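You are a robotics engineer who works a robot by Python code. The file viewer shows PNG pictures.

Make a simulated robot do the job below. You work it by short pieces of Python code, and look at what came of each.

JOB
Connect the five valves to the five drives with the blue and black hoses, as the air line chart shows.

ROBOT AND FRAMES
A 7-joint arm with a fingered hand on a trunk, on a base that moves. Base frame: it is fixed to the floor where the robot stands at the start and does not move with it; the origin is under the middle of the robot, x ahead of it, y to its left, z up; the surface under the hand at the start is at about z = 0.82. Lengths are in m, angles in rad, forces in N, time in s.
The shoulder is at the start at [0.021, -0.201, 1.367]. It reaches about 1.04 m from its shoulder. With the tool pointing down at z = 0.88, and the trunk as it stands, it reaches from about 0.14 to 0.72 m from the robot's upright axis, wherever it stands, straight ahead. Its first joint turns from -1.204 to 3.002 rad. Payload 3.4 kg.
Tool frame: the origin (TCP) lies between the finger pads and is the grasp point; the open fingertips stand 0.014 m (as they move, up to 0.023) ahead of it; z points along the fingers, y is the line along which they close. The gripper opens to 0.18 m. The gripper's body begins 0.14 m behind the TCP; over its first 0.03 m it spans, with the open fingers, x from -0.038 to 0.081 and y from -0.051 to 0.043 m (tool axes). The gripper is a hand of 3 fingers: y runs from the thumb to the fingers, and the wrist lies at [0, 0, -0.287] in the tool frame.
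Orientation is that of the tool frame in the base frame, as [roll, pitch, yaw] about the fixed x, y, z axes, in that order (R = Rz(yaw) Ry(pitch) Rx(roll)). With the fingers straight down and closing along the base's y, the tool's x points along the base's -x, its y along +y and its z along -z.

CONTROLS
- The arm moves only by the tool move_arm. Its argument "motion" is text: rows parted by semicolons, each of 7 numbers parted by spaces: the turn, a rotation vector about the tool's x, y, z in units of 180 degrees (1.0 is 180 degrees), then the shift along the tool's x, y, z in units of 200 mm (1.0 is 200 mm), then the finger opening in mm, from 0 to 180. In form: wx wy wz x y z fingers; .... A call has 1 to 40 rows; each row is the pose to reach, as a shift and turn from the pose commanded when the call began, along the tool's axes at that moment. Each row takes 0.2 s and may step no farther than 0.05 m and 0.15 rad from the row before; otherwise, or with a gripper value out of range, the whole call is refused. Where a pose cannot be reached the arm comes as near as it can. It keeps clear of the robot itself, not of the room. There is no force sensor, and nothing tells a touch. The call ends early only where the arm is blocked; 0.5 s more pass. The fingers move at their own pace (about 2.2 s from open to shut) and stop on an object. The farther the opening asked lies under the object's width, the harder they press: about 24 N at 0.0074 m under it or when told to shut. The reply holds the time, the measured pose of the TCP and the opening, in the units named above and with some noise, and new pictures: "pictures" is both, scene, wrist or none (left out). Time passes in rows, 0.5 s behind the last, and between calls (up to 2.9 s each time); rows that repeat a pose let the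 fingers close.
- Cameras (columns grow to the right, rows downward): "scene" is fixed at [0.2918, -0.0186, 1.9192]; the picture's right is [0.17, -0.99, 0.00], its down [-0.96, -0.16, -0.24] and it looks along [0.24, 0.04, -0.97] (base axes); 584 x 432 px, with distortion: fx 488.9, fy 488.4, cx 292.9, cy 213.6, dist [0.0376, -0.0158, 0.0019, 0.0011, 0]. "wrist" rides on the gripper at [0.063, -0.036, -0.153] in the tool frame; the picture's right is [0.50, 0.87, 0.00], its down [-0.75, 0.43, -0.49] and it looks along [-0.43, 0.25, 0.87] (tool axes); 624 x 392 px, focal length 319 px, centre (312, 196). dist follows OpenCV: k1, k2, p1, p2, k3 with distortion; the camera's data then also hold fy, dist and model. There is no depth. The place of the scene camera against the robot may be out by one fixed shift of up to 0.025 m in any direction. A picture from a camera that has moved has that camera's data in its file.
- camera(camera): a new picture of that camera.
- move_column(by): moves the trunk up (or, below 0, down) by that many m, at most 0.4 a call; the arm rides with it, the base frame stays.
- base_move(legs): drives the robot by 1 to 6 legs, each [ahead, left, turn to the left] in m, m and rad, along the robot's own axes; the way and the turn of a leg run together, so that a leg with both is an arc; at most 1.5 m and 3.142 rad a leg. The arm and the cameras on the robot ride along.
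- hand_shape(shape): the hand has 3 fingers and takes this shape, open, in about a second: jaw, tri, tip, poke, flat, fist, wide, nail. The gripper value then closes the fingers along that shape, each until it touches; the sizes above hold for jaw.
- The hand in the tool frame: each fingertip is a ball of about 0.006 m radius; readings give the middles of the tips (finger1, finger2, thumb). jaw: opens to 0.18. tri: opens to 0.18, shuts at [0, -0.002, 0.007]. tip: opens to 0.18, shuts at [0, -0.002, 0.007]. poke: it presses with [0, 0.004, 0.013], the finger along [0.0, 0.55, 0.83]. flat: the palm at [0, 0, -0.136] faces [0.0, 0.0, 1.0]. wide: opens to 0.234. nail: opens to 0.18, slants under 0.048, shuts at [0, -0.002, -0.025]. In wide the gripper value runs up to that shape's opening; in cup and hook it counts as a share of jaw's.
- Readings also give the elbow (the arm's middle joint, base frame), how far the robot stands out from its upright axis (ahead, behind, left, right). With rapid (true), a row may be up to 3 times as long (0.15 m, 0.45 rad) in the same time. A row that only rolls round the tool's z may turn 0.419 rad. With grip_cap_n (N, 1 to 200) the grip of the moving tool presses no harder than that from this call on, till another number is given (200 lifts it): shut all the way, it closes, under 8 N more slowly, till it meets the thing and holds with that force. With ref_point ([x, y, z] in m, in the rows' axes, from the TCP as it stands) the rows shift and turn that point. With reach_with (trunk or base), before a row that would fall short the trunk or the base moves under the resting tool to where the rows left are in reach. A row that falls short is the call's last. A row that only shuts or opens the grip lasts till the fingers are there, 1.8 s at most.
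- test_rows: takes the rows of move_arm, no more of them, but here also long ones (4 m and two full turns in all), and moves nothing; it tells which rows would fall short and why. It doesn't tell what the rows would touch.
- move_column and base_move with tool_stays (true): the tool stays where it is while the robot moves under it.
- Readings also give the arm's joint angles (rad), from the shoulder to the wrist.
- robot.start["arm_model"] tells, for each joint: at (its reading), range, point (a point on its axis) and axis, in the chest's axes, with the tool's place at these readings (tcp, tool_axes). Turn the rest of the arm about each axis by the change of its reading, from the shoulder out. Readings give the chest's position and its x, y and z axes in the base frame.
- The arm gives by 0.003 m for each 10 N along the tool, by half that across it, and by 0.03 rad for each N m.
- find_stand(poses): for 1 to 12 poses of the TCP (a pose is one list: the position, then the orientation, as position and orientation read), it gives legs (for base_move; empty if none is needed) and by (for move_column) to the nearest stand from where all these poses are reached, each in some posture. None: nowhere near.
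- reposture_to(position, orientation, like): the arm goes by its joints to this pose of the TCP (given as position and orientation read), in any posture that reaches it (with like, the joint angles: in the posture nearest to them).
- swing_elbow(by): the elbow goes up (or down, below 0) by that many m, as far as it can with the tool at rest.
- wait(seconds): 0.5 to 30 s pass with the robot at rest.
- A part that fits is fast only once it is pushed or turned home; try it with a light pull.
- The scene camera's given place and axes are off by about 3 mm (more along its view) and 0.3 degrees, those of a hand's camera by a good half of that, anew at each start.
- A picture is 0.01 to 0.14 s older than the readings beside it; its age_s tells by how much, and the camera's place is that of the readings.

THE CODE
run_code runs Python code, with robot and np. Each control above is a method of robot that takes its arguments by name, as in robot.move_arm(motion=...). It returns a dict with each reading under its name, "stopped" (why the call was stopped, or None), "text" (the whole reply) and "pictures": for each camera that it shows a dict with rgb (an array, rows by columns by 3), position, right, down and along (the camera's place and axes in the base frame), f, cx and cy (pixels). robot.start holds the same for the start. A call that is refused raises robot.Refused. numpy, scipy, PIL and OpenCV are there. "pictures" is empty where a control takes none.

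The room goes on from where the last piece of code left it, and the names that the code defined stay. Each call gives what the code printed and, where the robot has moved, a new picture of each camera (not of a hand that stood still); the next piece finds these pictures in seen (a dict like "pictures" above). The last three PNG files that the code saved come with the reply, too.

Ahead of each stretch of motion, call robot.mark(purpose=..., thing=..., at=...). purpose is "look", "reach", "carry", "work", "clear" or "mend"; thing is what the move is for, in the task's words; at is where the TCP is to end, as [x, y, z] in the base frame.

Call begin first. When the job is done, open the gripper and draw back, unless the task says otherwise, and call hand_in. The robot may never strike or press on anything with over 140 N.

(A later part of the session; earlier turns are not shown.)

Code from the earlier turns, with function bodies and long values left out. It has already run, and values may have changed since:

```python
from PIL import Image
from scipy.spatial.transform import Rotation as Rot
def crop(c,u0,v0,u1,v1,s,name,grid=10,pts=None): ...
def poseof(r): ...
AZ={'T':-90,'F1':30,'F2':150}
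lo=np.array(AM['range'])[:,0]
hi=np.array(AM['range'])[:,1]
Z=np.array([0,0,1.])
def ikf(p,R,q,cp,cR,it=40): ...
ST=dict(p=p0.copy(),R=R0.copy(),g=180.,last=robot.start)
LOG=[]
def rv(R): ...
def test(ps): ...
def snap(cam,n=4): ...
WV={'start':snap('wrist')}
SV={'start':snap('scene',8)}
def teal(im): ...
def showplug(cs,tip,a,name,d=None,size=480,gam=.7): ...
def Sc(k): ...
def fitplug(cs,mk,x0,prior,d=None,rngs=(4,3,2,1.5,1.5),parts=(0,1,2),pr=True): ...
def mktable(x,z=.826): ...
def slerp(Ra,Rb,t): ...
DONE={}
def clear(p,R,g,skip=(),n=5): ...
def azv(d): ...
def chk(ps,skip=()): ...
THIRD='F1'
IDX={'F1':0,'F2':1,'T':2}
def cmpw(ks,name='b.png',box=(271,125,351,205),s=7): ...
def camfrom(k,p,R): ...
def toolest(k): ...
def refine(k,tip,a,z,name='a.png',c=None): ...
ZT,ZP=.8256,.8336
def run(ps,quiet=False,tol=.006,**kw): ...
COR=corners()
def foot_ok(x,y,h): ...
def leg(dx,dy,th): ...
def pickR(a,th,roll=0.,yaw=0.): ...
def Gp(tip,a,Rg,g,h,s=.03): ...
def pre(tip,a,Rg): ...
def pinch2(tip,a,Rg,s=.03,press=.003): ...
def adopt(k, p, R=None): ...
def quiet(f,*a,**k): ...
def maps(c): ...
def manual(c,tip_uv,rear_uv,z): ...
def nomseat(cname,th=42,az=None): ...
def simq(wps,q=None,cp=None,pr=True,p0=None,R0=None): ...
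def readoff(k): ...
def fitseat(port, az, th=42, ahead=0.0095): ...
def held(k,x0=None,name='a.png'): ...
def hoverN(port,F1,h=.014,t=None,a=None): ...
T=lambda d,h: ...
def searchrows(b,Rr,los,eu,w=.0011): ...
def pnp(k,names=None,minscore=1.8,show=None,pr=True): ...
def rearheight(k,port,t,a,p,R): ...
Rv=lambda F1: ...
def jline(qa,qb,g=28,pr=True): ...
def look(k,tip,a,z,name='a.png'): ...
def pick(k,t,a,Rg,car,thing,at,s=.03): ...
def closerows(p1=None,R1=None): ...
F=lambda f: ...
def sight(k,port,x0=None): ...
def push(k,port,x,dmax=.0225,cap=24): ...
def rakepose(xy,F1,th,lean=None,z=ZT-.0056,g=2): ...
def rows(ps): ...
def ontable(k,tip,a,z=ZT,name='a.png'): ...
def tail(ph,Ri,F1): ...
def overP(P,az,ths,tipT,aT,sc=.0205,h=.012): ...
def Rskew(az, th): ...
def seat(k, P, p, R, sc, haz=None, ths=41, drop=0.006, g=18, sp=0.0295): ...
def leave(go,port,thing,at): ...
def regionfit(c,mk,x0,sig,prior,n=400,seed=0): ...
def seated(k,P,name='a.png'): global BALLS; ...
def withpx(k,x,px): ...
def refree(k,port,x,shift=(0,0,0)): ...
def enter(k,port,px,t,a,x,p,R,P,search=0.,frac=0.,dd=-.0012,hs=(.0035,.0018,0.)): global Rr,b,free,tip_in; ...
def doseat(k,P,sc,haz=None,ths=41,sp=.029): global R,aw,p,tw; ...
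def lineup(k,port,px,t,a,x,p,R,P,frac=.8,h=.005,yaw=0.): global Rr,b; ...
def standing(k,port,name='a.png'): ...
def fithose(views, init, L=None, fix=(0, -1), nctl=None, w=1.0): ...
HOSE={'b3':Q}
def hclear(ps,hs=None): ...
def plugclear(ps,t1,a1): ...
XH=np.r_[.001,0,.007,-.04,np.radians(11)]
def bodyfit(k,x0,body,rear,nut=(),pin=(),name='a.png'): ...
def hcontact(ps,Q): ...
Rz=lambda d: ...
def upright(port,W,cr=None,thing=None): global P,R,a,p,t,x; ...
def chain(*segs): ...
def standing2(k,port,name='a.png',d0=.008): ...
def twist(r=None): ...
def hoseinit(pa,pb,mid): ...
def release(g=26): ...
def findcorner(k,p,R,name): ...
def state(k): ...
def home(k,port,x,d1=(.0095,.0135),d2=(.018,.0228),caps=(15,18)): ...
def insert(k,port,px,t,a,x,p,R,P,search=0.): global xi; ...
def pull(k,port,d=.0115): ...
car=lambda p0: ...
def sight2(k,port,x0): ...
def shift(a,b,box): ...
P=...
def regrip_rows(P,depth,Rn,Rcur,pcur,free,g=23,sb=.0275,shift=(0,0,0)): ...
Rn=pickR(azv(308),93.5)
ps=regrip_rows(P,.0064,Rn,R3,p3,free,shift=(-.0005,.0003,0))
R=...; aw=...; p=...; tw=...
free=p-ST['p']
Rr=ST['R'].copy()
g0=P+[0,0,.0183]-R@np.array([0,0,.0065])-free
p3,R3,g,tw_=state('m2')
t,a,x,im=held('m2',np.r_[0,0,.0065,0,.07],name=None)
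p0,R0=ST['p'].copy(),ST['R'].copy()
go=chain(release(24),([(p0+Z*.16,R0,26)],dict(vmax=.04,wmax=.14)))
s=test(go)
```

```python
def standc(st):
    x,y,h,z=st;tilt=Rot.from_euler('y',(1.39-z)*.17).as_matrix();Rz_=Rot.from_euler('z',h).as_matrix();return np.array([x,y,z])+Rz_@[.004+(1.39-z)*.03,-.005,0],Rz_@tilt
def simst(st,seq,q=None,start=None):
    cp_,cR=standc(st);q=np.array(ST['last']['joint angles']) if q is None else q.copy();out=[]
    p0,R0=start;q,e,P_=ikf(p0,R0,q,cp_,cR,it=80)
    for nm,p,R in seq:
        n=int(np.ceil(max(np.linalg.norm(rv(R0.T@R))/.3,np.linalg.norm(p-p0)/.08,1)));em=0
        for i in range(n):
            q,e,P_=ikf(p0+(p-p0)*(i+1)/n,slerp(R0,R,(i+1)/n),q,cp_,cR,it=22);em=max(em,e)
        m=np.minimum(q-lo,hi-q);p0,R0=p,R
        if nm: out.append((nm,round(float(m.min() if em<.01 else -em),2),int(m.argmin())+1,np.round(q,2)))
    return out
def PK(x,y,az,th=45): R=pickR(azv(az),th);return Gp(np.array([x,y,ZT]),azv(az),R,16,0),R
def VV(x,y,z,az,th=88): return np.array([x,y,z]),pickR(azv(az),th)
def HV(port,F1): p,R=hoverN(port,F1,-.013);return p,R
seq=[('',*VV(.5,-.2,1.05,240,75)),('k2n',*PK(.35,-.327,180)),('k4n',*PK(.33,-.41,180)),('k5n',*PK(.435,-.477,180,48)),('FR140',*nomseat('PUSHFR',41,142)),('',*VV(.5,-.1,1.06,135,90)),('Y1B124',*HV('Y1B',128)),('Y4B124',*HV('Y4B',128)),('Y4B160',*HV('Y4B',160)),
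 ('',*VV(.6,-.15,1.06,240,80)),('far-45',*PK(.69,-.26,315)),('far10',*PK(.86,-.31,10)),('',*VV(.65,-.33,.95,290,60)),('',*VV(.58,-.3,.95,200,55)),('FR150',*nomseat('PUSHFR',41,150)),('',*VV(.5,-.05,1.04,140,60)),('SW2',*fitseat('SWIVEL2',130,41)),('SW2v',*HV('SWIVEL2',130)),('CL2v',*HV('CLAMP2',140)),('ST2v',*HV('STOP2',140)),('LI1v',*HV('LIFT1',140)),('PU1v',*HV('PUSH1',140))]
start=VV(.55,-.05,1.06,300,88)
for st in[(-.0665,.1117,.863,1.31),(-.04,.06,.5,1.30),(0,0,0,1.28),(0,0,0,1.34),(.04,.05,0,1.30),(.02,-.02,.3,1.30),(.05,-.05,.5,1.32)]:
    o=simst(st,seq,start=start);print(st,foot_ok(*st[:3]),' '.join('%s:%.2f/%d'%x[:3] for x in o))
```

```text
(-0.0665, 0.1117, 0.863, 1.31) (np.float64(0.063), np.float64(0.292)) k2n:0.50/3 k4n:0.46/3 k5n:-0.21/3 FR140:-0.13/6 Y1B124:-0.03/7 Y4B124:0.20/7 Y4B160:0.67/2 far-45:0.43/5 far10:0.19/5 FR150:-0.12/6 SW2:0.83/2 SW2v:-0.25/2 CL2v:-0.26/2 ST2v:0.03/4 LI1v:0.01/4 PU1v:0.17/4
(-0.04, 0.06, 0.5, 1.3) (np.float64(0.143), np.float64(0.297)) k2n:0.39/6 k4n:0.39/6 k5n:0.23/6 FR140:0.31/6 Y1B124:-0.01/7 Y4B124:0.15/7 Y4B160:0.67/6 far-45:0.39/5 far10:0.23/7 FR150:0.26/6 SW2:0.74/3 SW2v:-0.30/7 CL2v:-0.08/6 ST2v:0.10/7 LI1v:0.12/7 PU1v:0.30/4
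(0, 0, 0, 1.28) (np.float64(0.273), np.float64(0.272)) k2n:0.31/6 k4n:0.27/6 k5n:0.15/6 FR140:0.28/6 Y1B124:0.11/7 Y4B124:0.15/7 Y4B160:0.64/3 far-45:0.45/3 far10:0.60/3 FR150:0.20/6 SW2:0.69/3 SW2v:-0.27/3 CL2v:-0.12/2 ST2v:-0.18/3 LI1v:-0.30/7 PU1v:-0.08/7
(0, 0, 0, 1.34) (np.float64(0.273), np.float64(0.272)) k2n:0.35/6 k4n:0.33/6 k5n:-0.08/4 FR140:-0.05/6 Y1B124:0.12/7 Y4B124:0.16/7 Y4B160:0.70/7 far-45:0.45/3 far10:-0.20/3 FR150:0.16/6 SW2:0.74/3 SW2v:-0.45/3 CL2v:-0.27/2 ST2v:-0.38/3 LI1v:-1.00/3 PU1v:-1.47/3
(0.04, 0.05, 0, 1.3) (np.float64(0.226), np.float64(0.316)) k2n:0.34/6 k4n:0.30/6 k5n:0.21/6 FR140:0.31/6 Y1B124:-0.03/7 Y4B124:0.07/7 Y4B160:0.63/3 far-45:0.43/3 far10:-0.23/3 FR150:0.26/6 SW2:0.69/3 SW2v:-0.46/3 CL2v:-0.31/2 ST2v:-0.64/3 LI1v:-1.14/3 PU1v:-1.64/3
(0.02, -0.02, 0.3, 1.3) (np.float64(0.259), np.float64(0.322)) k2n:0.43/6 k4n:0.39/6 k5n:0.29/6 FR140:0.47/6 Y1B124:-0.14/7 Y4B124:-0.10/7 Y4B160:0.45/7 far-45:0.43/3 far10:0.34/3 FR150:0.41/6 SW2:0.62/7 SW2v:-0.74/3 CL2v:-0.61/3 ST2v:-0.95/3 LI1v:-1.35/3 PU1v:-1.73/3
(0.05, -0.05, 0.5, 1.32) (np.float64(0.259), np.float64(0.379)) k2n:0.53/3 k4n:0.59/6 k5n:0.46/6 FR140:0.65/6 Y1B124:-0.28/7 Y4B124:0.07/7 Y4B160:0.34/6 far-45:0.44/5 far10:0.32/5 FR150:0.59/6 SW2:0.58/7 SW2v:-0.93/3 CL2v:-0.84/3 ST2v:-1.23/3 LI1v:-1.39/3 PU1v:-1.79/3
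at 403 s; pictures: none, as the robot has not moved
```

```python
seq=[('',*VV(.5,-.2,1.05,240,75)),('k2n',*PK(.35,-.327,180)),('k4n',*PK(.33,-.41,180)),('k5n',*PK(.435,-.477,180,48)),('FR140',*nomseat('PUSHFR',41,142)),('',*VV(.5,-.1,1.06,170,80)),('Y1B160',*HV('Y1B',160)),('Y4B135',*HV('Y4B',135)),('Y2B244',*HV('Y2B',244)),
 ('',*VV(.6,-.15,1.06,260,80)),('far-45',*PK(.69,-.26,315)),('far10',*PK(.86,-.31,10)),('',*VV(.65,-.33,.95,290,60)),('',*VV(.58,-.3,.95,200,55)),('FR150',*nomseat('PUSHFR',41,150)),('',*VV(.5,-.05,1.04,150,60)),('SW2',*fitseat('SWIVEL2',135,41)),('SW2v',*HV('SWIVEL2',185)),('CL2v',*HV('CLAMP2',185)),('ST2v',*HV('STOP2',185)),('LI1v',*HV('LIFT1',185)),('PU1v',*HV('PUSH1',185)),('LI1w',*HV('LIFT1',245)),('LI1x',*HV('LIFT1',305))]
for st in[(-.0665,.1117,.863,1.28),(-.04,.06,.5,1.30),(-.02,.04,.3,1.30),(0,0,0,1.28),(0,0,0,1.32),(0,.06,0,1.30),(-.05,.03,.5,1.28)]:
    o=simst(st,seq,start=start);print(st,foot_ok(*st[:3]),' '.join('%s:%.2f/%d'%x[:3] for x in o))
o=simst((-.02,.04,.3,1.30),seq,start=start)
for x in o: print(x)
```

```text
(-0.0665, 0.1117, 0.863, 1.28) (np.float64(0.063), np.float64(0.292)) k2n:0.59/3 k4n:0.47/3 k5n:-0.14/3 FR140:-0.03/6 Y1B160:0.57/7 Y4B135:0.33/7 Y2B244:0.86/2 far-45:0.47/5 far10:0.23/5 FR150:0.31/6 SW2:0.76/2 SW2v:-0.11/2 CL2v:-0.19/2 ST2v:-0.02/4 LI1v:0.16/4 PU1v:0.23/2 LI1w:0.32/2 LI1x:0.42/2
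(-0.04, 0.06, 0.5, 1.3) (np.float64(0.143), np.float64(0.297)) k2n:0.39/6 k4n:0.39/6 k5n:0.23/6 FR140:0.31/6 Y1B160:0.48/7 Y4B135:0.23/7 Y2B244:0.85/6 far-45:0.39/5 far10:0.23/7 FR150:0.26/6 SW2:0.73/3 SW2v:0.47/7 CL2v:0.38/7 ST2v:0.41/4 LI1v:0.27/4 PU1v:0.33/4 LI1w:0.41/4 LI1x:0.57/4
(-0.02, 0.04, 0.3, 1.3) (np.float64(0.197), np.float64(0.287)) k2n:0.36/6 k4n:0.33/6 k5n:0.22/6 FR140:0.31/6 Y1B160:0.49/7 Y4B135:0.21/7 Y2B244:0.84/6 far-45:0.45/5 far10:-0.35/3 FR150:0.26/6 SW2:0.72/3 SW2v:0.45/7 CL2v:0.39/7 ST2v:0.49/4 LI1v:0.31/4 PU1v:0.35/4 LI1w:0.44/4 LI1x:0.61/4
(0, 0, 0, 1.28) (np.float64(0.273), np.float64(0.272)) k2n:0.31/6 k4n:0.27/6 k5n:0.15/6 FR140:0.28/6 Y1B160:0.46/2 Y4B135:0.26/7 Y2B244:0.68/2 far-45:0.45/3 far10:0.60/3 FR150:0.20/6 SW2:0.68/3 SW2v:0.50/7 CL2v:0.45/2 ST2v:0.63/7 LI1v:0.43/4 PU1v:0.42/4 LI1w:0.54/4 LI1x:0.72/6
(0, 0, 0, 1.32) (np.float64(0.273), np.float64(0.272)) k2n:0.34/6 k4n:0.31/6 k5n:0.00/4 FR140:0.27/6 Y1B160:0.44/2 Y4B135:0.27/7 Y2B244:0.66/2 far-45:0.45/3 far10:0.66/7 FR150:0.19/6 SW2:0.70/6 SW2v:0.50/7 CL2v:0.45/2 ST2v:0.63/7 LI1v:0.47/4 PU1v:0.46/4 LI1w:0.59/4 LI1x:0.77/4
(0, 0.06, 0, 1.3) (np.float64(0.213), np.float64(0.276)) k2n:0.29/6 k4n:0.27/6 k5n:-0.16/4 FR140:-0.10/6 Y1B160:0.60/2 Y4B135:0.32/7 Y2B244:0.80/2 far-45:0.46/3 far10:0.39/7 FR150:-0.03/6 SW2:0.67/6 SW2v:0.55/7 CL2v:0.49/7 ST2v:0.60/4 LI1v:0.42/4 PU1v:0.46/4 LI1w:0.56/4 LI1x:0.72/6
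(-0.05, 0.03, 0.5, 1.28) (np.float64(0.172), np.float64(0.285)) k2n:0.36/6 k4n:0.34/6 k5n:0.23/6 FR140:0.32/6 Y1B160:0.49/7 Y4B135:0.22/7 Y2B244:0.82/6 far-45:0.45/5 far10:0.48/7 FR150:0.26/6 SW2:0.72/3 SW2v:0.46/7 CL2v:0.39/7 ST2v:0.45/4 LI1v:0.28/4 PU1v:0.32/4 LI1w:0.41/4 LI1x:0.57/4
('k2n', 0.36, 6, array([ 1.36,  1.2 , -2.07,  1.21, -1.19,  1.65,  1.24]))
('k4n', 0.33, 6, array([ 1.29,  1.31, -2.01,  1.13, -1.26,  1.68,  1.08]))
('k5n', 0.22, 6, array([ 1.2 ,  1.01, -2.  ,  0.4 , -1.2 ,  1.79,  0.66]))
('FR140', 0.31, 6, array([ 1.26,  1.04, -1.92,  0.86, -0.73,  1.69,  1.63]))
('Y1B160', 0.49, 7, array([ 1.58,  0.54, -1.87,  1.3 , -1.68,  1.21,  2.51]))
('Y4B135', 0.21, 7, array([ 1.56,  0.79, -1.82,  1.39, -1.74,  1.29,  2.79]))
('Y2B244', 0.84, 6, array([ 1.44,  0.75, -1.68,  1.27, -1.51,  1.17,  0.73]))
('far-45', 0.45, 5, array([ 1.52,  0.9 , -2.08,  1.59, -2.41,  1.33,  0.04]))
('far10', -0.35, 3, array([ 1.77,  0.86, -2.57,  1.09, -2.76, -0.03, -0.16]))
('FR150', 0.26, 6, array([ 1.32,  0.97, -2.03,  0.8 , -0.74,  1.75,  1.52]))
('SW2', 0.72, 3, array([ 1.28,  0.84, -1.85,  1.28, -0.7 ,  1.23,  2.19]))
('SW2v', 0.45, 7, array([ 1.62,  0.71, -1.93,  1.92, -1.86,  1.19,  2.56]))
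('CL2v', 0.39, 7, array([ 1.53,  0.5 , -1.81,  1.77, -1.87,  1.27,  2.61]))
('ST2v', 0.49, 4, array([ 1.51,  0.98, -1.8 ,  2.02, -1.92,  1.23,  2.38]))
('LI1v', 0.31, 4, array([ 1.48,  1.28, -1.81,  2.2 , -1.97,  1.21,  2.26]))
('PU1v', 0.35, 4, array([ 1.44,  1.53, -1.78,  2.17, -1.91,  1.13,  1.97]))
('LI1w', 0.44, 4, array([ 1.38,  1.36, -1.72,  2.07, -1.71,  1.1 ,  0.93]))
('LI1x', 0.61, 4, array([ 1.36,  1.25, -1.69,  1.91, -1.54,  1.26, -0.21]))
at 403 s; pictures: none, as the robot has not moved
```

```python
seq[3]=('k5n',*PK(.435,-.477,180,50))
for st in[(-.01,.01,.15,1.29),(-.01,.01,.15,1.314),(-.02,.02,.25,1.314),(0,0,.1,1.314)]:
    o=simst(st,seq,start=start);print(st,foot_ok(*st[:3]),' '.join('%s:%.2f/%d'%x[:3] for x in o))
crop(SV['m'],340,85,560,365,4,'a.png')
```

```text
(-0.01, 0.01, 0.15, 1.29) (np.float64(0.26), np.float64(0.265)) k2n:0.33/6 k4n:0.30/6 k5n:0.23/6 FR140:0.31/6 Y1B160:0.54/7 Y4B135:0.22/7 Y2B244:0.81/6 far-45:0.46/3 far10:0.61/3 FR150:0.25/6 SW2:0.70/3 SW2v:0.46/7 CL2v:0.43/7 ST2v:0.58/4 LI1v:0.37/4 PU1v:0.37/4 LI1w:0.49/4 LI1x:0.66/4
(-0.01, 0.01, 0.15, 1.314) (np.float64(0.26), np.float64(0.265)) k2n:0.36/6 k4n:0.33/6 k5n:0.25/6 FR140:0.31/6 Y1B160:0.54/7 Y4B135:0.22/7 Y2B244:0.83/6 far-45:0.46/3 far10:-0.27/3 FR150:0.25/6 SW2:0.72/3 SW2v:0.45/7 CL2v:0.43/7 ST2v:0.60/7 LI1v:0.40/4 PU1v:0.40/4 LI1w:0.51/4 LI1x:0.69/4
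(-0.02, 0.02, 0.25, 1.314) (np.float64(0.227), np.float64(0.276)) k2n:0.37/6 k4n:0.34/6 k5n:0.26/6 FR140:0.32/6 Y1B160:0.51/7 Y4B135:0.21/7 Y2B244:0.84/6 far-45:0.47/5 far10:-0.26/3 FR150:0.26/6 SW2:0.73/3 SW2v:0.44/7 CL2v:0.41/7 ST2v:0.56/4 LI1v:0.36/4 PU1v:0.38/4 LI1w:0.49/4 LI1x:0.66/4
(0, 0, 0.1, 1.314) (np.float64(0.283), np.float64(0.263)) k2n:0.36/6 k4n:0.33/6 k5n:0.26/6 FR140:0.33/6 Y1B160:0.54/7 Y4B135:0.21/7 Y2B244:0.80/2 far-45:0.45/3 far10:-0.28/3 FR150:0.26/6 SW2:0.71/3 SW2v:0.44/7 CL2v:0.43/7 ST2v:0.58/7 LI1v:0.40/4 PU1v:0.40/4 LI1w:0.52/4 LI1x:0.69/4
at 403 s; pictures: a.png
```

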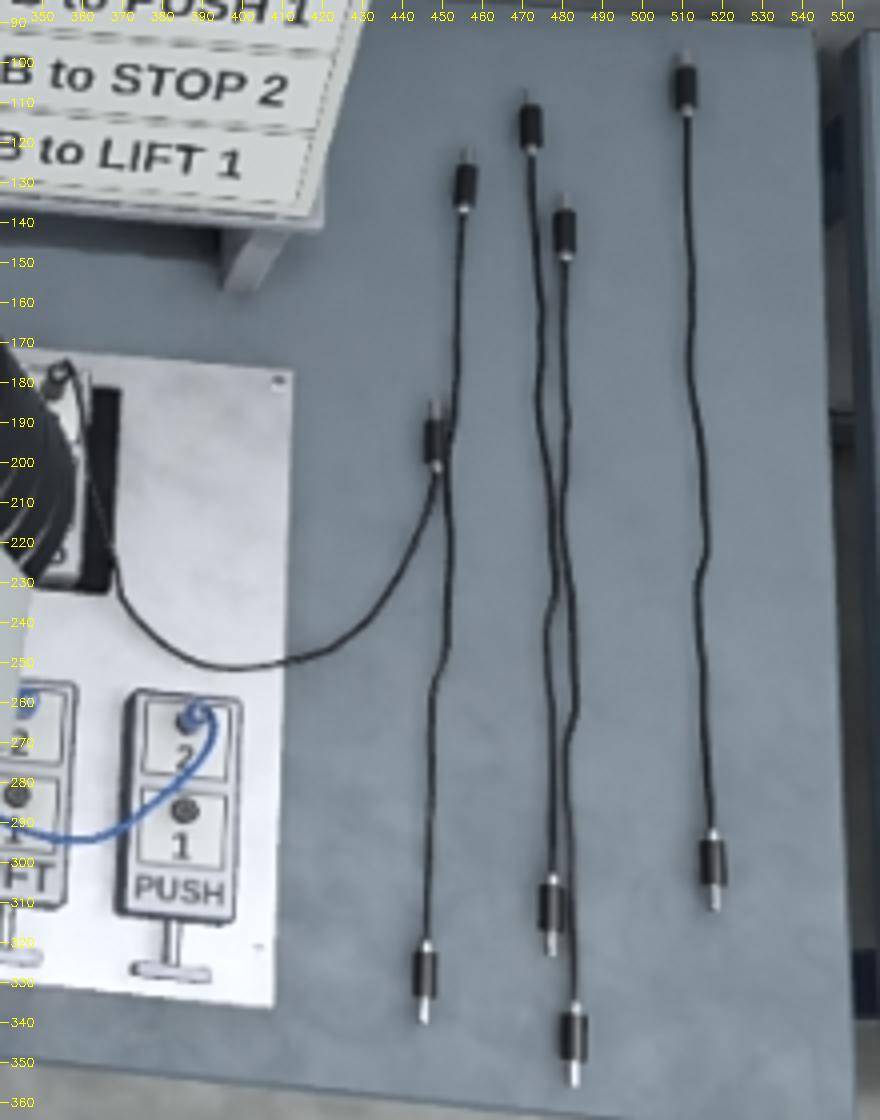

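```python
x0_,y0_,h0_=ST['last']['robot x, y, heading'];tx,ty,th_=-.01,.01,.15
d=Rot.from_euler('z',-h0_).apply([tx-x0_,ty-y0_,0]);lg=leg(d[0],d[1],th_-h0_);print(lg)
rel=Rot.from_euler('z',-h0_).apply(ST['p']-[x0_,y0_,0]);Rrel=Rot.from_euler('z',-h0_).as_matrix()@ST['R'];worst=(99,)
for f in np.linspace(0,1,12):
    a_=lg[2]*f;Vm=np.array([[np.sinc(a_/np.pi),-(1-np.cos(a_))/(a_+1e-12)],[(1-np.cos(a_))/(a_+1e-12),np.sinc(a_/np.pi)]]);xy=np.array([x0_,y0_,0])+Rot.from_euler('z',h0_).apply(np.r_[Vm@np.array(lg[:2])*f,0]);Rh=Rot.from_euler('z',h0_+a_).as_matrix()
    pw=xy+Rh@rel;worst=min(worst,clear(pw,Rh@Rrel,26,n=1)[0]);print(np.round(pw,3),foot_ok(xy[0],xy[1],h0_+a_))
print(worst)
if worst[0]>25:
    robot.mark(purpose='reach',thing='near plug of the second black hose',at=[.38,-.325,.85])
    r=robot.base_move(legs=[lg]);ST['last']=r;LOG.append(r);print(r['stopped'],r['robot x, y, heading'],r['position']);ST['p'],ST['R']=poseof(r);WV['bm']=snap('wrist');print(readoff('bm'))
```

```text
[7.11274477415659e-05, -0.11884196700887299, -0.713]
[0.592 0.095 1.059] (np.float64(0.063), np.float64(0.292))
[0.597 0.045 1.059] (np.float64(0.072), np.float64(0.3))
[ 0.6   -0.005  1.059] (np.float64(0.083), np.float64(0.305))
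[ 0.599 -0.055  1.059] (np.float64(0.096), np.float64(0.309))
[ 0.594 -0.105  1.059] (np.float64(0.111), np.float64(0.311))
[ 0.587 -0.155  1.059] (np.float64(0.128), np.float64(0.31))
[ 0.576 -0.204  1.059] (np.float64(0.146), np.float64(0.308))
[ 0.563 -0.252  1.059] (np.float64(0.166), np.float64(0.303))
[ 0.546 -0.3    1.059] (np.float64(0.187), np.float64(0.296))
[ 0.526 -0.346  1.059] (np.float64(0.21), np.float64(0.288))
[ 0.503 -0.39   1.059] (np.float64(0.234), np.float64(0.277))
[ 0.477 -0.433  1.059] (np.float64(0.26), np.float64(0.265))
(99,)
None [-0.0118, 0.0071, 0.141] [0.4736, -0.4372, 1.0595]
[-0.0004 -0.0006 -0.0004]
at 405 s; pictures: scene, wrist
```

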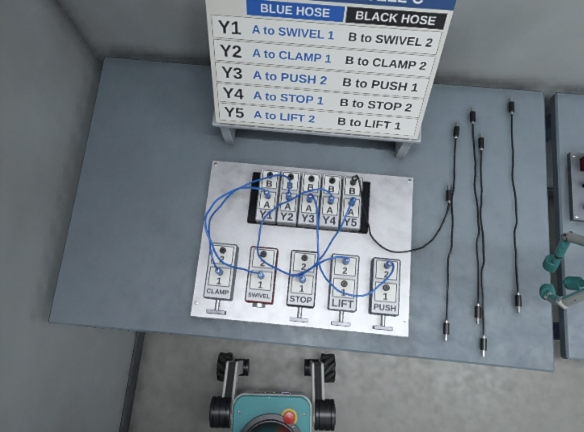

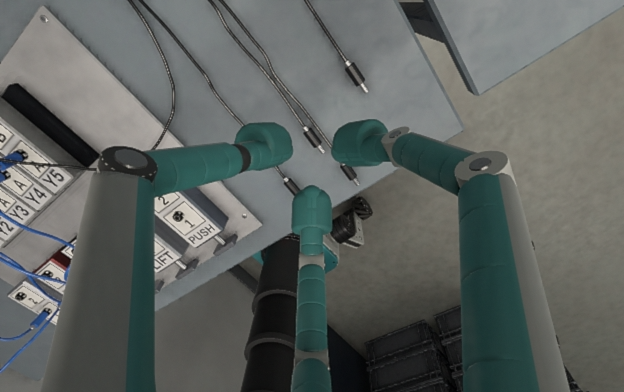

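```python
COL='black';SV['full']=snap('scene',10);c_=Sc('full')
adopt('bm',ST['p']+readoff('bm')*.7,toolest('bm')[1])
KP={}
for k,(tp_,rp_) in dict(k2n=((445.3,340),(446,320)),k3n=((477,323),(477.7,303.5)),k4n=((483,356),(482.5,335.5)),k5n=((518,311.5),(517.3,292)),k2f=((456.3,122),(455,137.5)),k3f=((471,107),(472.5,123)),k4f=((480.3,133),(480.7,149.5)),k5f=((510.7,97),(511,113.5)),k1=((448.3,185),(448.7,202))).items():
    t,a=manual(c_,tp_,rp_,ZT);KP[k]=quiet(refine,'full',t,a,ZT,name=None,c=c_);print(k,np.round(KP[k][0],4),np.degrees(np.arctan2(KP[k][1][1],KP[k][1][0])).round(1)%360)
t,a=tB,aB=KP['k2n'];Rg=pickR(a,45,0,-5);pp=pre(t,a,Rg)
W=[(pp+[.04,-.025,.08],slerp(ST['R'],Rg,.85),26),(pp,Rg,26)];simq(W)
go=chain((W,dict(vmax=.04,wmax=.14)));s=test(go);print(s[:30],len(go),chk(go))
if s.startswith('every'):
    run(go);WV['k2']=snap('wrist');t,a=look('k2',tB,aB,ZT)
```

```text
k2n [ 0.3499 -0.3294  0.8256] 184.8
k3n [ 0.3956 -0.392   0.8256] 172.2
k4n [ 0.3308 -0.4089  0.8256] 183.9
k5n [ 0.4342 -0.4774  0.8256] 186.9
k2f [ 0.8551 -0.3111  0.8256] 3.2
k3f [ 0.8994 -0.3425  0.8256] 12.5
k4f [ 0.8355 -0.3708  0.8256] 3.6
k5f [ 0.9388 -0.4357  0.8256] 0.6
k1 [ 0.6969 -0.3137  0.8256] 356.4
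[ 1.53  1.02 -1.96  1.22 -1.31  1.82  1.11] err 0.0 elbow [ 0.3  -0.47  1.29]
[ 1.37  0.95 -2.03  1.14 -1.19  1.7   1.3 ] err 0.0 elbow [ 0.31 -0.45  1.25]
every row is in reach
fingerti 15 (19.3, 'table', 'T.0.3', 14)
t 408.6 pos [ 0.387  -0.3293  0.8532] err mm [-0.9 -3.2 -0.5] rot [-1.2  0.2  5.4] w 0.0256 q [ 1.22  0.99 -1.75  1.16 -1.33  1.8   1.34] 
tips [[16.1, 10.2, 6.8], [-16.5, 9.4, 7.1], [0.8, -19.3, 7.4]] chest z 1.3155
edges [[9, 38, 25]] rms 0.61
plug [ 0.3504 -0.3288  0.8256] [-0.9957 -0.0929  0.    ] moved mm [0.6 0.9] deg 0.5
at 409 s; pictures: scene, wrist, a.png
```

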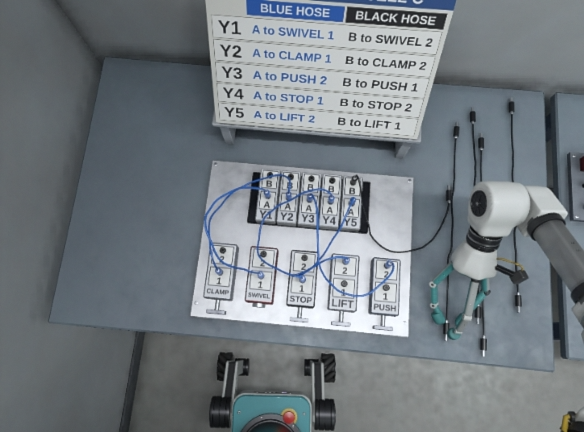

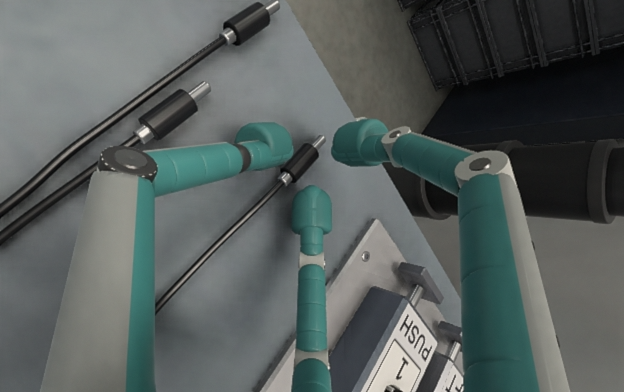

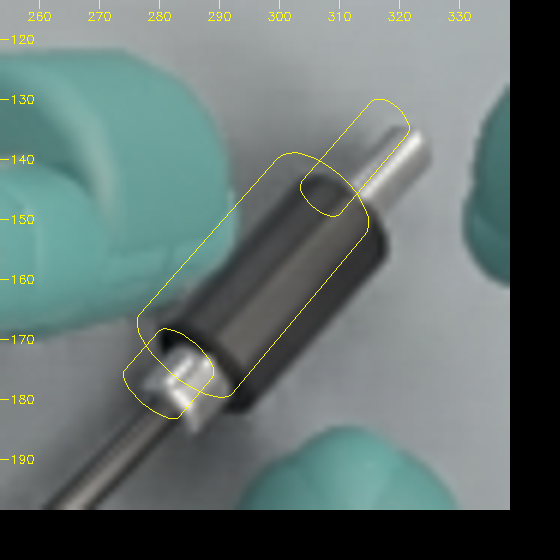

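```python
print(readoff('k2'),toolest('k2')[0]-ST['p'])
def look(k,tip,a,z,name='a.png',sig=(.003,.003,.12)):
    o=readoff(k)*[0,0,.7];c=camfrom(k,WV[k]['cmd'][0]+o,toolest(k)[1]);x0=np.r_[(tip-a*.025)[:2],np.arctan2(a[1],a[0])]
    x,s=max((regionfit(c,lambda x:mktable(x,z),x0,sig,lambda x:(x-x0)/np.array(sig)/3,seed=i) for i in range(2)),key=lambda e:e[1]);print('region score',round(s,1),np.round((x-x0)[:2]*1e3,1),np.degrees(x[2]-x0[2]).round(1))
    x1,E=fitplug([c],lambda x:mktable(x,z),x,lambda y:(y-x)/[.002,.002,.1],rngs=(1.5,1.5));t,b_=mktable(x1,z);print('plug',t,np.degrees(x1[2]).round(1),'edge step mm',np.round((x1-x)[:2]*1e3,1))
    if name: showplug([c],t,b_,name,size=480)
    return t-o,b_
B,T,L=maps(WV['k2']);Image.fromarray(np.hstack([crop(np.dstack([B*255,T*255,B*0]).astype(np.uint8),250,100,360,220,4,None),crop(WV['k2'],250,100,360,220,4,None)])).save('b.png')
t,a=look('k2',tB,aB,ZT)
```

```text
[-0.0009 -0.0027 -0.0004] [-0.0006 -0.0018 -0.0002]
region score 42.7 [-0.4  4.3] -3.8
edges [[23, 67, 24]] rms 0.3
plug [ 0.3497 -0.3242  0.8256] -177.6 edge step mm [ 0.3 -0.1]
at 409 s; pictures: b.png, a.png
```

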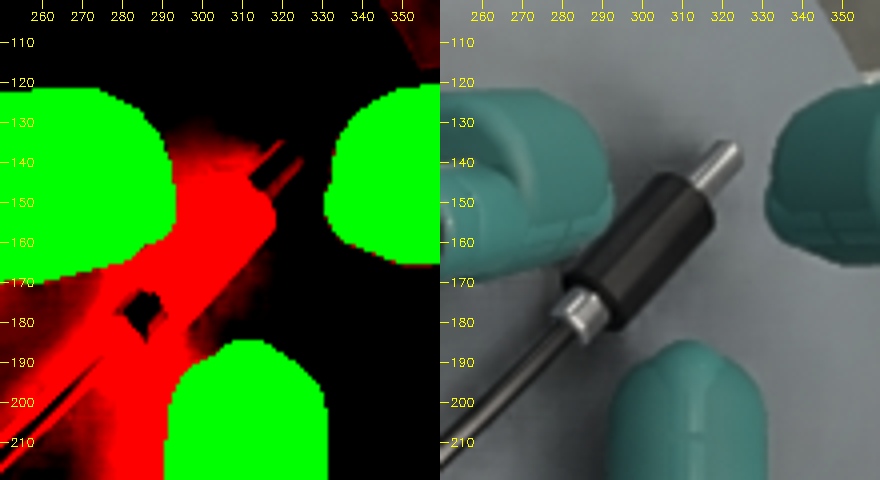

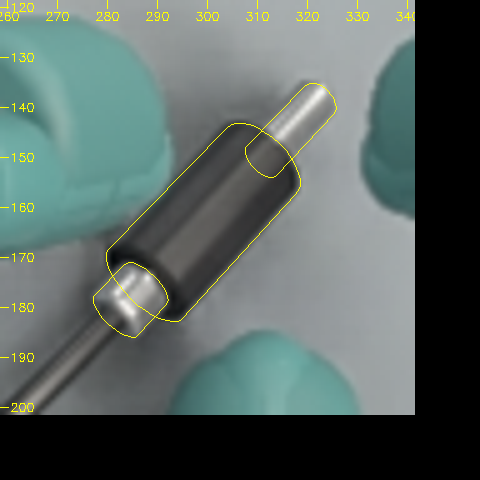

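```python
def maps(c):
    im=c['f32'];r,g,b=im[...,0],im[...,1],im[...,2];L=np.sqrt(im@np.array([.3,.59,.11])+8);T=teal(im).astype(float)
    if COL=='blue': B=np.clip(((b-g)/(b+20)-.05)/.15,0,1)
    else: m=im.max(2);B=np.maximum(np.clip((85-m)/28,0,1),np.clip((r-b+2)/5,0,1)*np.clip((125-m)/20,0,1))*(1-T)*np.clip(1-(b-r-12)/10,0,1)
    return B,T,L
o_=np.array([-.0008,-.0022,0]);adopt('k2',ST['p']+o_);t=t+o_
Rg=pickR(a,45,0,-5);pS,RS=nomseat('PUSHFR',41,148);print(clear(pS-Z*.007,RS,21,n=3))
car=lambda p0:[(p0+[.04,.015,.05],pickR(azv(172),45),11),(np.array([.505,-.25,.905]),pickR(azv(153),42),11),(pS+Z*.012,RS,11)]
pn=pinch2(t,a,Rg,s=.029);simq([pn[-1]]+car(pn[-1][0]))
robot.mark(purpose='reach',thing='near plug of the second black hose',at=pn[-1][0].tolist())
out=pick('k2',t,a,Rg,car,'near plug of the second black hose',pS,s=.029)
if out: tipT,aT,xh,p,R=out;print(np.round(xh,4),np.degrees(xh[3:]))
```

```text
[(3.9, 'PUSH', 'F2.0.0'), (9.5, 'plugPUSH2', 'F1.0.0'), (10.6, 'fPUSH2', 'F1.0.0')]
[ 1.19  0.98 -1.78  1.13 -1.3   1.74  1.34] err 0.0 elbow [ 0.3  -0.46  1.22]
[ 1.29  0.95 -1.81  1.06 -1.2   1.81  1.39] err 0.0 elbow [ 0.31 -0.45  1.24]
[ 1.3   0.73 -1.87  0.62 -0.93  1.88  1.49] err 0.0 elbow [ 0.36 -0.38  1.22]
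[ 1.28  0.74 -1.88  0.71 -0.83  1.78  1.62] err 0.0 elbow [ 0.36 -0.38  1.22]
16 every row is in reach (11.5, 'plugPUSH2', 'F1.0.0', 6)
t 410.2 pos [ 0.3809 -0.3255  0.8367] err mm [ 3.1 -0.3  3.5] rot [-0.6  2.   4.1] w 0.0168 q [ 1.18  0.99 -1.75  1.15 -1.31  1.76  1.36] 
tips [[7.3, 4.6, 5.5], [-10.1, 7.3, 6.7], [-0.2, -11.6, 5.3]] chest z 1.3163
score 49.4 edges [[0, 31, 28]] rms 0.36
centre [-4.6 -2.3  8.9] tip [13.5  4.4 27.7] a [0.6738 0.2464 0.6966] theta 45.4 ball dist [12.1, 10.9, 10.8] s [19.6, 29.9, 28.8] pinch above axis 1.8
t 412.8 pos [ 0.502  -0.2083  0.8906] err mm [2.3 2.  1. ] rot [-2.5 -0.7 -3.4] w 0.0157 q [ 1.2   0.76 -1.65  0.74 -1.    1.83  1.69] 
tips [[6.1, 3.5, 4.0], [-10.5, 5.5, 6.6], [-0.1, -13.4, 5.4]] chest z 1.3141
score 44.8 edges [[0, 34, 27]] rms 0.47
centre [-4.7 -3.7  8.1] tip [12.8  4.  27.2] a [0.6476 0.2867 0.706 ] theta 44.9 ball dist [12.1, 10.8, 10.9] s [20.8, 29.2, 28.7] pinch above axis 1.0
rings ['PUSH1'] res 0.1 vs cmd [1.9 1.  1.1] [-1.8 -0.4 -3.4]
[-0.0047 -0.0037  0.0081 -0.0758  0.7841] [-4.3408 44.9264]
at 413 s; pictures: scene, wrist, b.png
```

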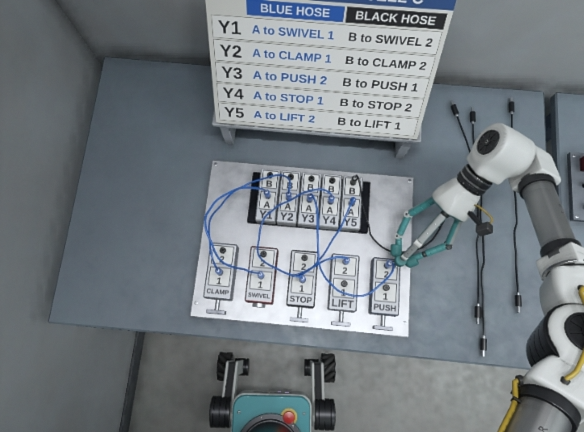

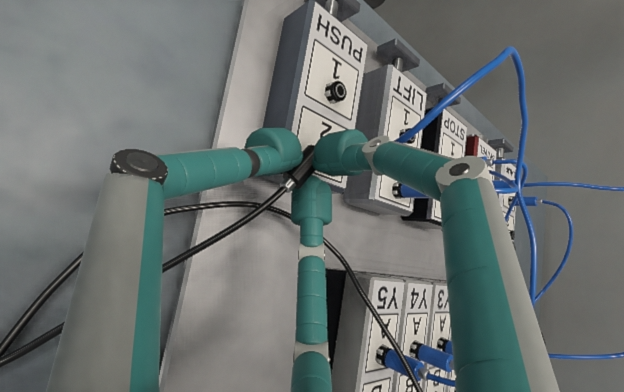

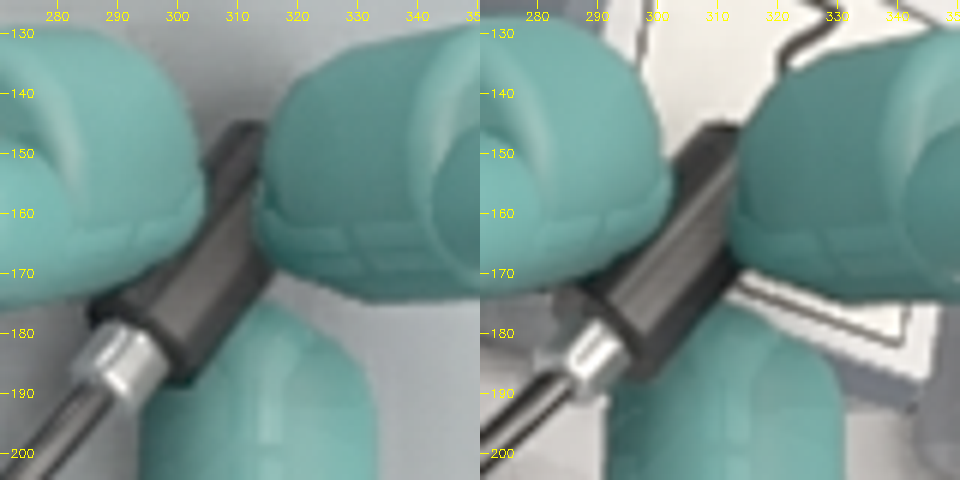

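```python
def doseat(k,P,sc,haz=None,ths=41,sp=.0268,g=20,drop=.0072):
    global tw,aw,p,R
    tp=WV['a'+k]['tips'];s0=np.mean([(tipT-tp[i])@aT for i in range(3) if i!=IDX[THIRD]])
    if not(.024<s0<.033 and abs(np.degrees(xh[4])-ths)<9): print('CHECK before seating');return False
    ps=seat('a'+k,P,p,R,sc,haz,ths,drop=drop,g=g,sp=sp);s=test(ps);c_=clear(ps[-1][0]+p-ST['p'],*ps[-1][1:],n=3);print(s[:70].split('\n')[0],c_)
    if not s.startswith('every'): return False
    robot.mark(purpose='work',thing='seat the %s plug in the fingers'%COL,at=ps[-1][0].tolist())
    run(ps);WV['s'+k]=snap('wrist');tw,aw,p,R=seated('s'+k,P);return True
ok=doseat('k2',COR['PUSHFR'][0],.027)
```

```text
hand az 147.9 plug [-0.88  0.46  0.07] pinch s 29.0 back -3.0
every row is in reach [(1.9, 'PUSH', 'F2.0.0'), (7.7, 'plugPUSH2', 'F1.0.0'), (8.7, 'fPUSH2', 'F1.0.0')]
t 414.5 pos [ 0.4991 -0.2085  0.8724] err mm [3.  0.9 3.3] rot [ 2.5 -0.   2.6] w 0.0196 q [ 1.18  0.73 -1.65  0.69 -1.    1.82  1.64] 
tips [[12.0, 6.7, 6.7], [-10.8, 7.8, 7.9], [0.5, -13.7, 6.1]] chest z 1.3132
rings ['PUSH1'] res 0.1 vs cmd [2.7 0.4 3. ] [2.4 0.6 2.5]
score 28.0 az 157.8 hand az 148.1 pitch -0.6 support s,left [30.1  0.3] balls s,left,up [[16.7, -2.4, 10.6], [30.1, -12.7, -4.8], [28.0, 11.6, -4.4]]
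at 415 s; pictures: scene, wrist, a.png
```

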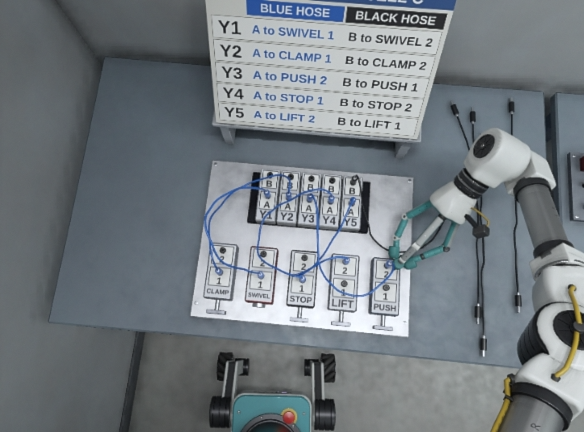

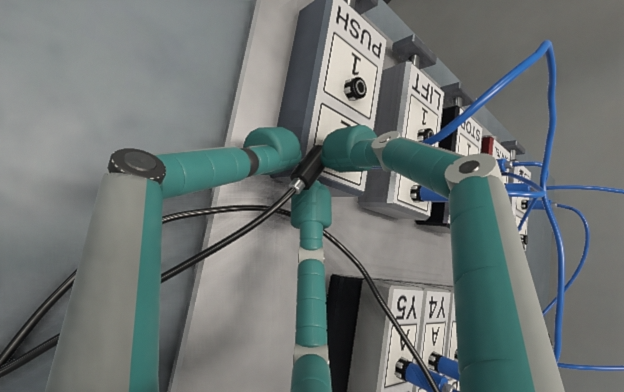

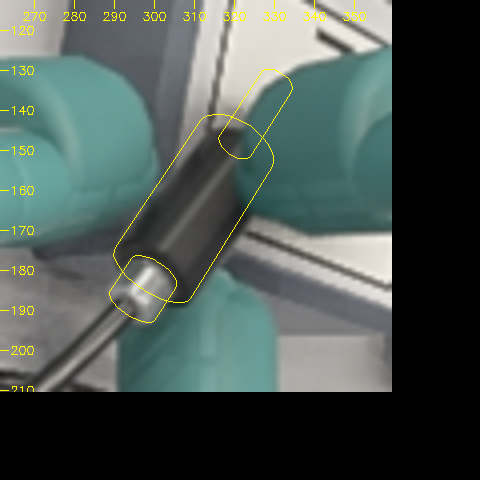

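```python
crop(SV['full'],195,155,410,310,6,'a.png');crop(WV['l'],160,0,580,320,3,'b.png',grid=20)
```

```text
at 415 s; pictures: a.png, b.png
```

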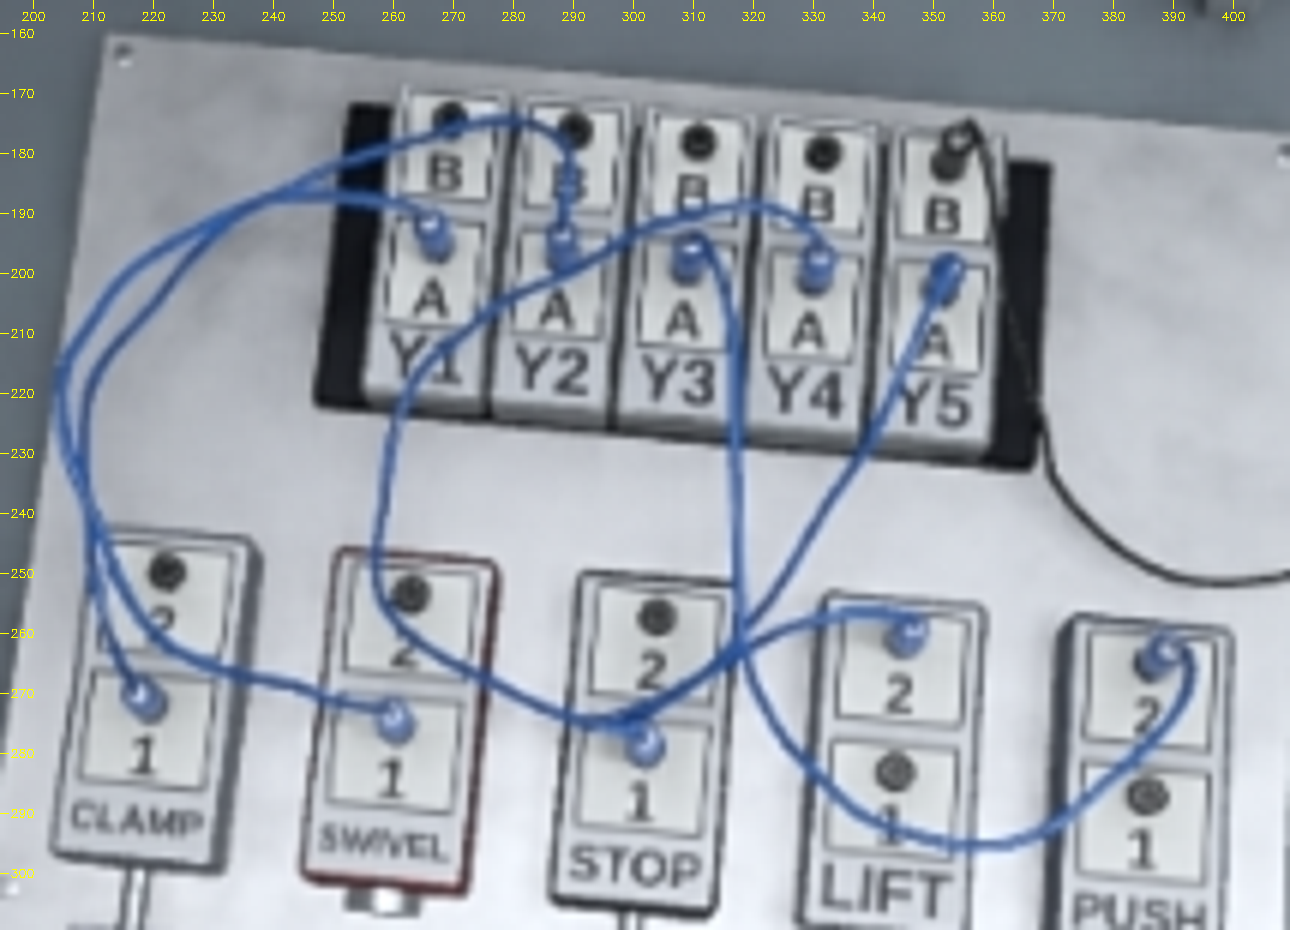

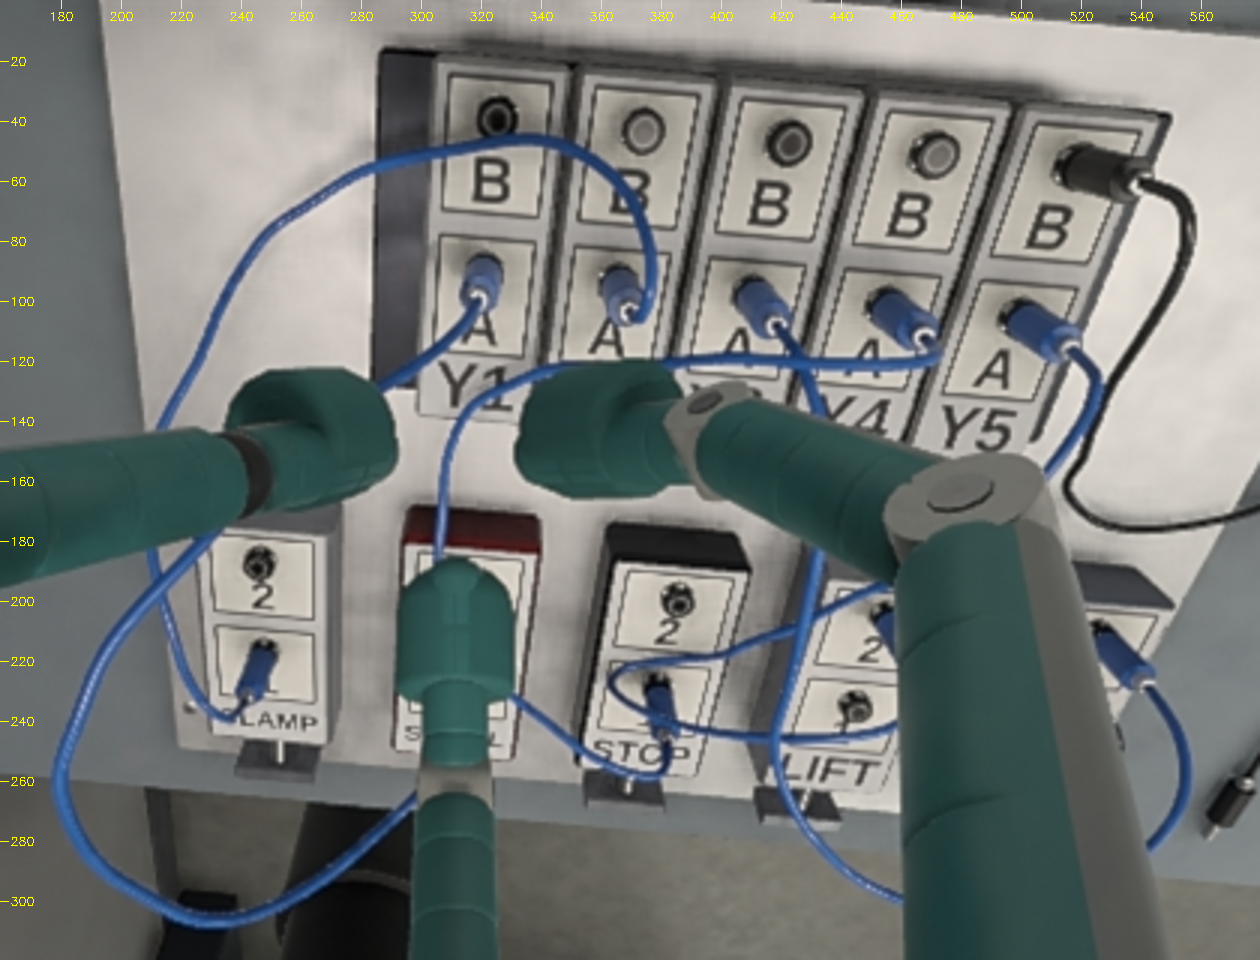

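```python
p_,R_,_=pnp('l',minscore=1.5,pr=False);cw=camfrom('l',p_,R_);cS=Sc('full');A=lambda *x:np.array(x,float)
HOSE['b2']=fithose([(cS,A((217,269),(212,258),(209,243),(208.5,228),(211,217),(220,206),(230,194),(240,187),(252,181),(266,176),(279,174.3),(287,177),(289.3,184),(288.7,191))),(cw,A((236,239),(224,229),(214,200),(210,180),(213,143),(226,117),(238,92),(253,74),(280,57),(310,49),(338,46),(360,53),(373,72),(377,92),(374,106)))],hoseinit('CLAMP1','Y2A',[(.45,.19,.94),(.52,.19,.94),(.58,.16,.93),(.62,.11,.93),(.62,.07,.94)]),L=.43,w=.3)
HOSE['b1']=fithose([(cS,A((258,273),(246,270),(232,267),(221,261),(212,248),(206.5,230),(205,216),(211,203),(224,194),(240,187.5),(254,187.5),(263,189))),(cw,A((315,105),(303,118),(288,129),(227,180),(205,205),(188,230),(180,258),(188,286),(208,301),(232,306),(260,297),(282,280),(297,266)))],hoseinit('SWIVEL1','Y1A',[(.42,.13,.98),(.45,.18,1.0),(.51,.2,1.0),(.57,.17,.99),(.59,.13,.97)]),L=.43,w=.3)
HOSE['b3']=fithose([(cS,A((331,195),(327,190.5),(319,188.5),(306,191),(293,197),(278,205),(267,213),(261,224),(258.5,240),(257.5,252),(262,260),(275,268),(288,273.5),(297,274))),(cw,A((472,117),(460,121),(430,120),(390,120),(345,122),(322,130),(311,145),(307,165),(306,184),(332,232),(352,247),(372,258),(381,254)))],hoseinit('Y4A','STOP1',[(.59,0,.95),(.56,.06,.94),(.51,.085,.93),(.46,.08,.94),(.43,.04,.95)]),L=.43,w=.3)
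p2,R2,_=pnp('sk2',minscore=1.5,pr=False);c2=camfrom('sk2',p2,R2)
HOSE['b4']=fithose([(cS,A((312,195),(316,205),(317.5,225),(317.5,245),(318.5,262),(324,277),(335,288),(348,294),(360,295),(373,290),(385,281),(392,271),(392,264))),(cw,A((422,112),(430,130),(432,185),(426,210),(418,242),(423,270),(440,290),(459,300),(545,281),(555,260),(552,242),(545,231))),(c2,A((437,134),(470,108),(505,77),(535,52),(547,43),(552,80),(553,130),(555,190),(560,250),(558,290),(546,310)))],hoseinit('Y3A','PUSH2',[(.55,-.01,.97),(.48,-.02,.98),(.42,-.06,.99),(.40,-.13,.98),(.45,-.19,.96)]),L=.43,w=.3)
HOSE['b5']=fithose([(cS,A((351,203),(345,217),(338,231),(328,247),(319,260),(308,270),(296,274.5),(303,273),(312,267),(322,260.5),(333,256.5),(343,256))),(cw,A((521,118),(526,129),(521,144),(509,158),(453,196),(430,207),(400,218),(370,222),(364,228),(375,237),(400,244),(430,246),(457,243)))],hoseinit('Y5A','LIFT2',[(.55,-.07,.93),(.49,-.05,.90),(.44,-.01,.89),(.43,0,.92),(.45,-.04,.95)]),L=.43,w=.15)
for k,Q in HOSE.items(): print(k,np.round(Q[::24],3).tolist())
```

```text
len 0.443 cost 9.0
len 0.426 cost 3.8
len 0.427 cost 9.1
len 0.413 cost 8.3
len 0.431 cost 12.9
b3 [[0.599, -0.044, 0.907], [0.601, -0.023, 0.949], [0.593, 0.009, 0.94], [0.581, 0.041, 0.915], [0.565, 0.069, 0.891], [0.539, 0.093, 0.873], [0.498, 0.097, 0.877], [0.458, 0.087, 0.879], [0.434, 0.057, 0.899], [0.424, 0.015, 0.925]]
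b2 [[0.409, 0.165, 0.899], [0.436, 0.178, 0.928], [0.482, 0.196, 0.916], [0.524, 0.198, 0.897], [0.56, 0.185, 0.881], [0.596, 0.164, 0.87], [0.62, 0.129, 0.876], [0.634, 0.089, 0.888], [0.63, 0.06, 0.919], [0.61, 0.049, 0.946]]
b1 [[0.415, 0.077, 0.899], [0.414, 0.089, 0.94], [0.408, 0.113, 0.977], [0.414, 0.14, 1.008], [0.44, 0.165, 1.029], [0.481, 0.18, 1.037], [0.521, 0.172, 1.03], [0.551, 0.151, 1.009], [0.571, 0.126, 0.98], [0.583, 0.106, 0.946]]
b4 [[0.596, 0.002, 0.907], [0.567, -0.018, 0.925], [0.532, -0.023, 0.941], [0.492, -0.026, 0.944], [0.452, -0.036, 0.94], [0.417, -0.059, 0.942], [0.399, -0.096, 0.947], [0.406, -0.136, 0.956], [0.434, -0.168, 0.955], [0.467, -0.184, 0.936]]
b5 [[0.603, -0.089, 0.907], [0.576, -0.083, 0.938], [0.523, -0.066, 0.917], [0.482, -0.044, 0.899], [0.454, -0.013, 0.887], [0.429, 0.013, 0.873], [0.431, -0.009, 0.899], [0.451, -0.033, 0.928], [0.468, -0.065, 0.939], [0.476, -0.099, 0.93]]
at 415 s; pictures: none, as the robot has not moved
```

```python
p0,R0=ST['p'].copy(),ST['R'].copy()
ph,Ri=hoverN('Y1B',162,.012);ph=ph-[.001,0,0]
W=[(p0+[.02,-.008,.04],slerp(R0,Ri,.25),0),(np.array([.615,-.15,.995]),slerp(R0,Ri,.8),0),(np.array([.65,-.03,1.005]),Ri,0),(np.array([.655,.085,.985]),Ri,0),(ph+[.016,.004,.004],Ri,0),(ph,Ri,0)];simq(W+[(ph-Z*.035,Ri,0)])
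ps=chain(closerows(),(W,dict(vmax=.035,wmax=.12)));s=test(ps);print(len(ps),s[:30],chk(ps[4:]),hclear(ps),clear(ph-Z*.033,Ri,24))
if s.startswith('every') and chk(ps[4:])[0]>3:
    robot.mark(purpose='carry',thing='black plug to Y1B',at=ph.tolist());r=run(ps[:4],grip_cap_n=12);WV['c']=snap('wrist',3);rest=ps[4:]
    t,a,x,im=held('c',XH+[0,0,0,0,.1]);cmpw(['c'],s=6)
```

```text
[ 1.32  0.89 -1.68  1.03 -1.12  1.64  1.76] err 0.0 elbow [ 0.33 -0.43  1.24]
[ 1.61  0.84 -1.71  1.35 -1.48  1.42  2.05] err 0.0 elbow [ 0.35 -0.41  1.32]
[ 1.66  0.58 -1.74  1.34 -1.65  1.36  2.28] err 0.0 elbow [ 0.4  -0.32  1.33]
[ 1.61  0.3  -1.74  1.13 -1.65  1.35  2.35] err 0.0 elbow [ 0.42 -0.22  1.32]
[ 1.53  0.25 -1.76  1.07 -1.69  1.28  2.36] err 0.0 elbow [ 0.42 -0.2   1.29]
[ 1.54  0.28 -1.77  1.15 -1.71  1.28  2.41] err 0.0 elbow [ 0.42 -0.21  1.29]
[ 1.49  0.26 -1.78  1.11 -1.73  1.23  2.41] err 0.0 elbow [ 0.42 -0.2   1.27]
22 every row is in reach
fingerti (13.3, 'PUSH', 'F2.0.0', 0) [('b3', np.float64(54.4), 15, 'F1.0.5', [0.6, -0.016, 0.95]), ('b2', np.float64(12.1), 21, 'T.0.8', [0.626, 0.056, 0.929]), ('b1', np.float64(-4.1), 21, 'F1.1.7', [0.577, 0.115, 0.964]), ('b4', np.float64(12.1), 0, 'F1.1.0', [0.479, -0.184, 0.914]), ('b5', np.float64(58.2), 12, 'F1.0.0', [0.591, -0.087, 0.936])] [(3.8, 'plugY1A', 'F1.0.8'), (4.8, 'fY1B', 'F1.0.0'), (5.2, 'valves', 'F1.0.0'), (12.3, 'fY1A', 'F1.0.5'), (15.5, 'fY2B', 'T.0.2')]
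t 416.4 pos [ 0.4984 -0.2094  0.8815] err mm [ 2.3  0.  -0.6] rot [-2.6 -1.9  3.2] w 0.0144 q [ 1.19  0.75 -1.65  0.74 -1.    1.82  1.67] 
tips [[7.6, 5.3, 5.9], [-7.8, 5.6, 6.0], [0.2, -12.2, 6.4]] chest z 1.3129
c n [9, 33, 38, 13] res [0.23, -0.12, -0.07, -0.0] rms 0.59 tip [ 9.   2.5 30. ] a [0.366 0.146 0.919] th 23.0 ball [9.8, 9.9, 10.9] s [22.3, 27.8, 27.1]
score 29.8 tip px [322.2 140.6]
at 416 s; pictures: scene, wrist, a.png, b.png
```

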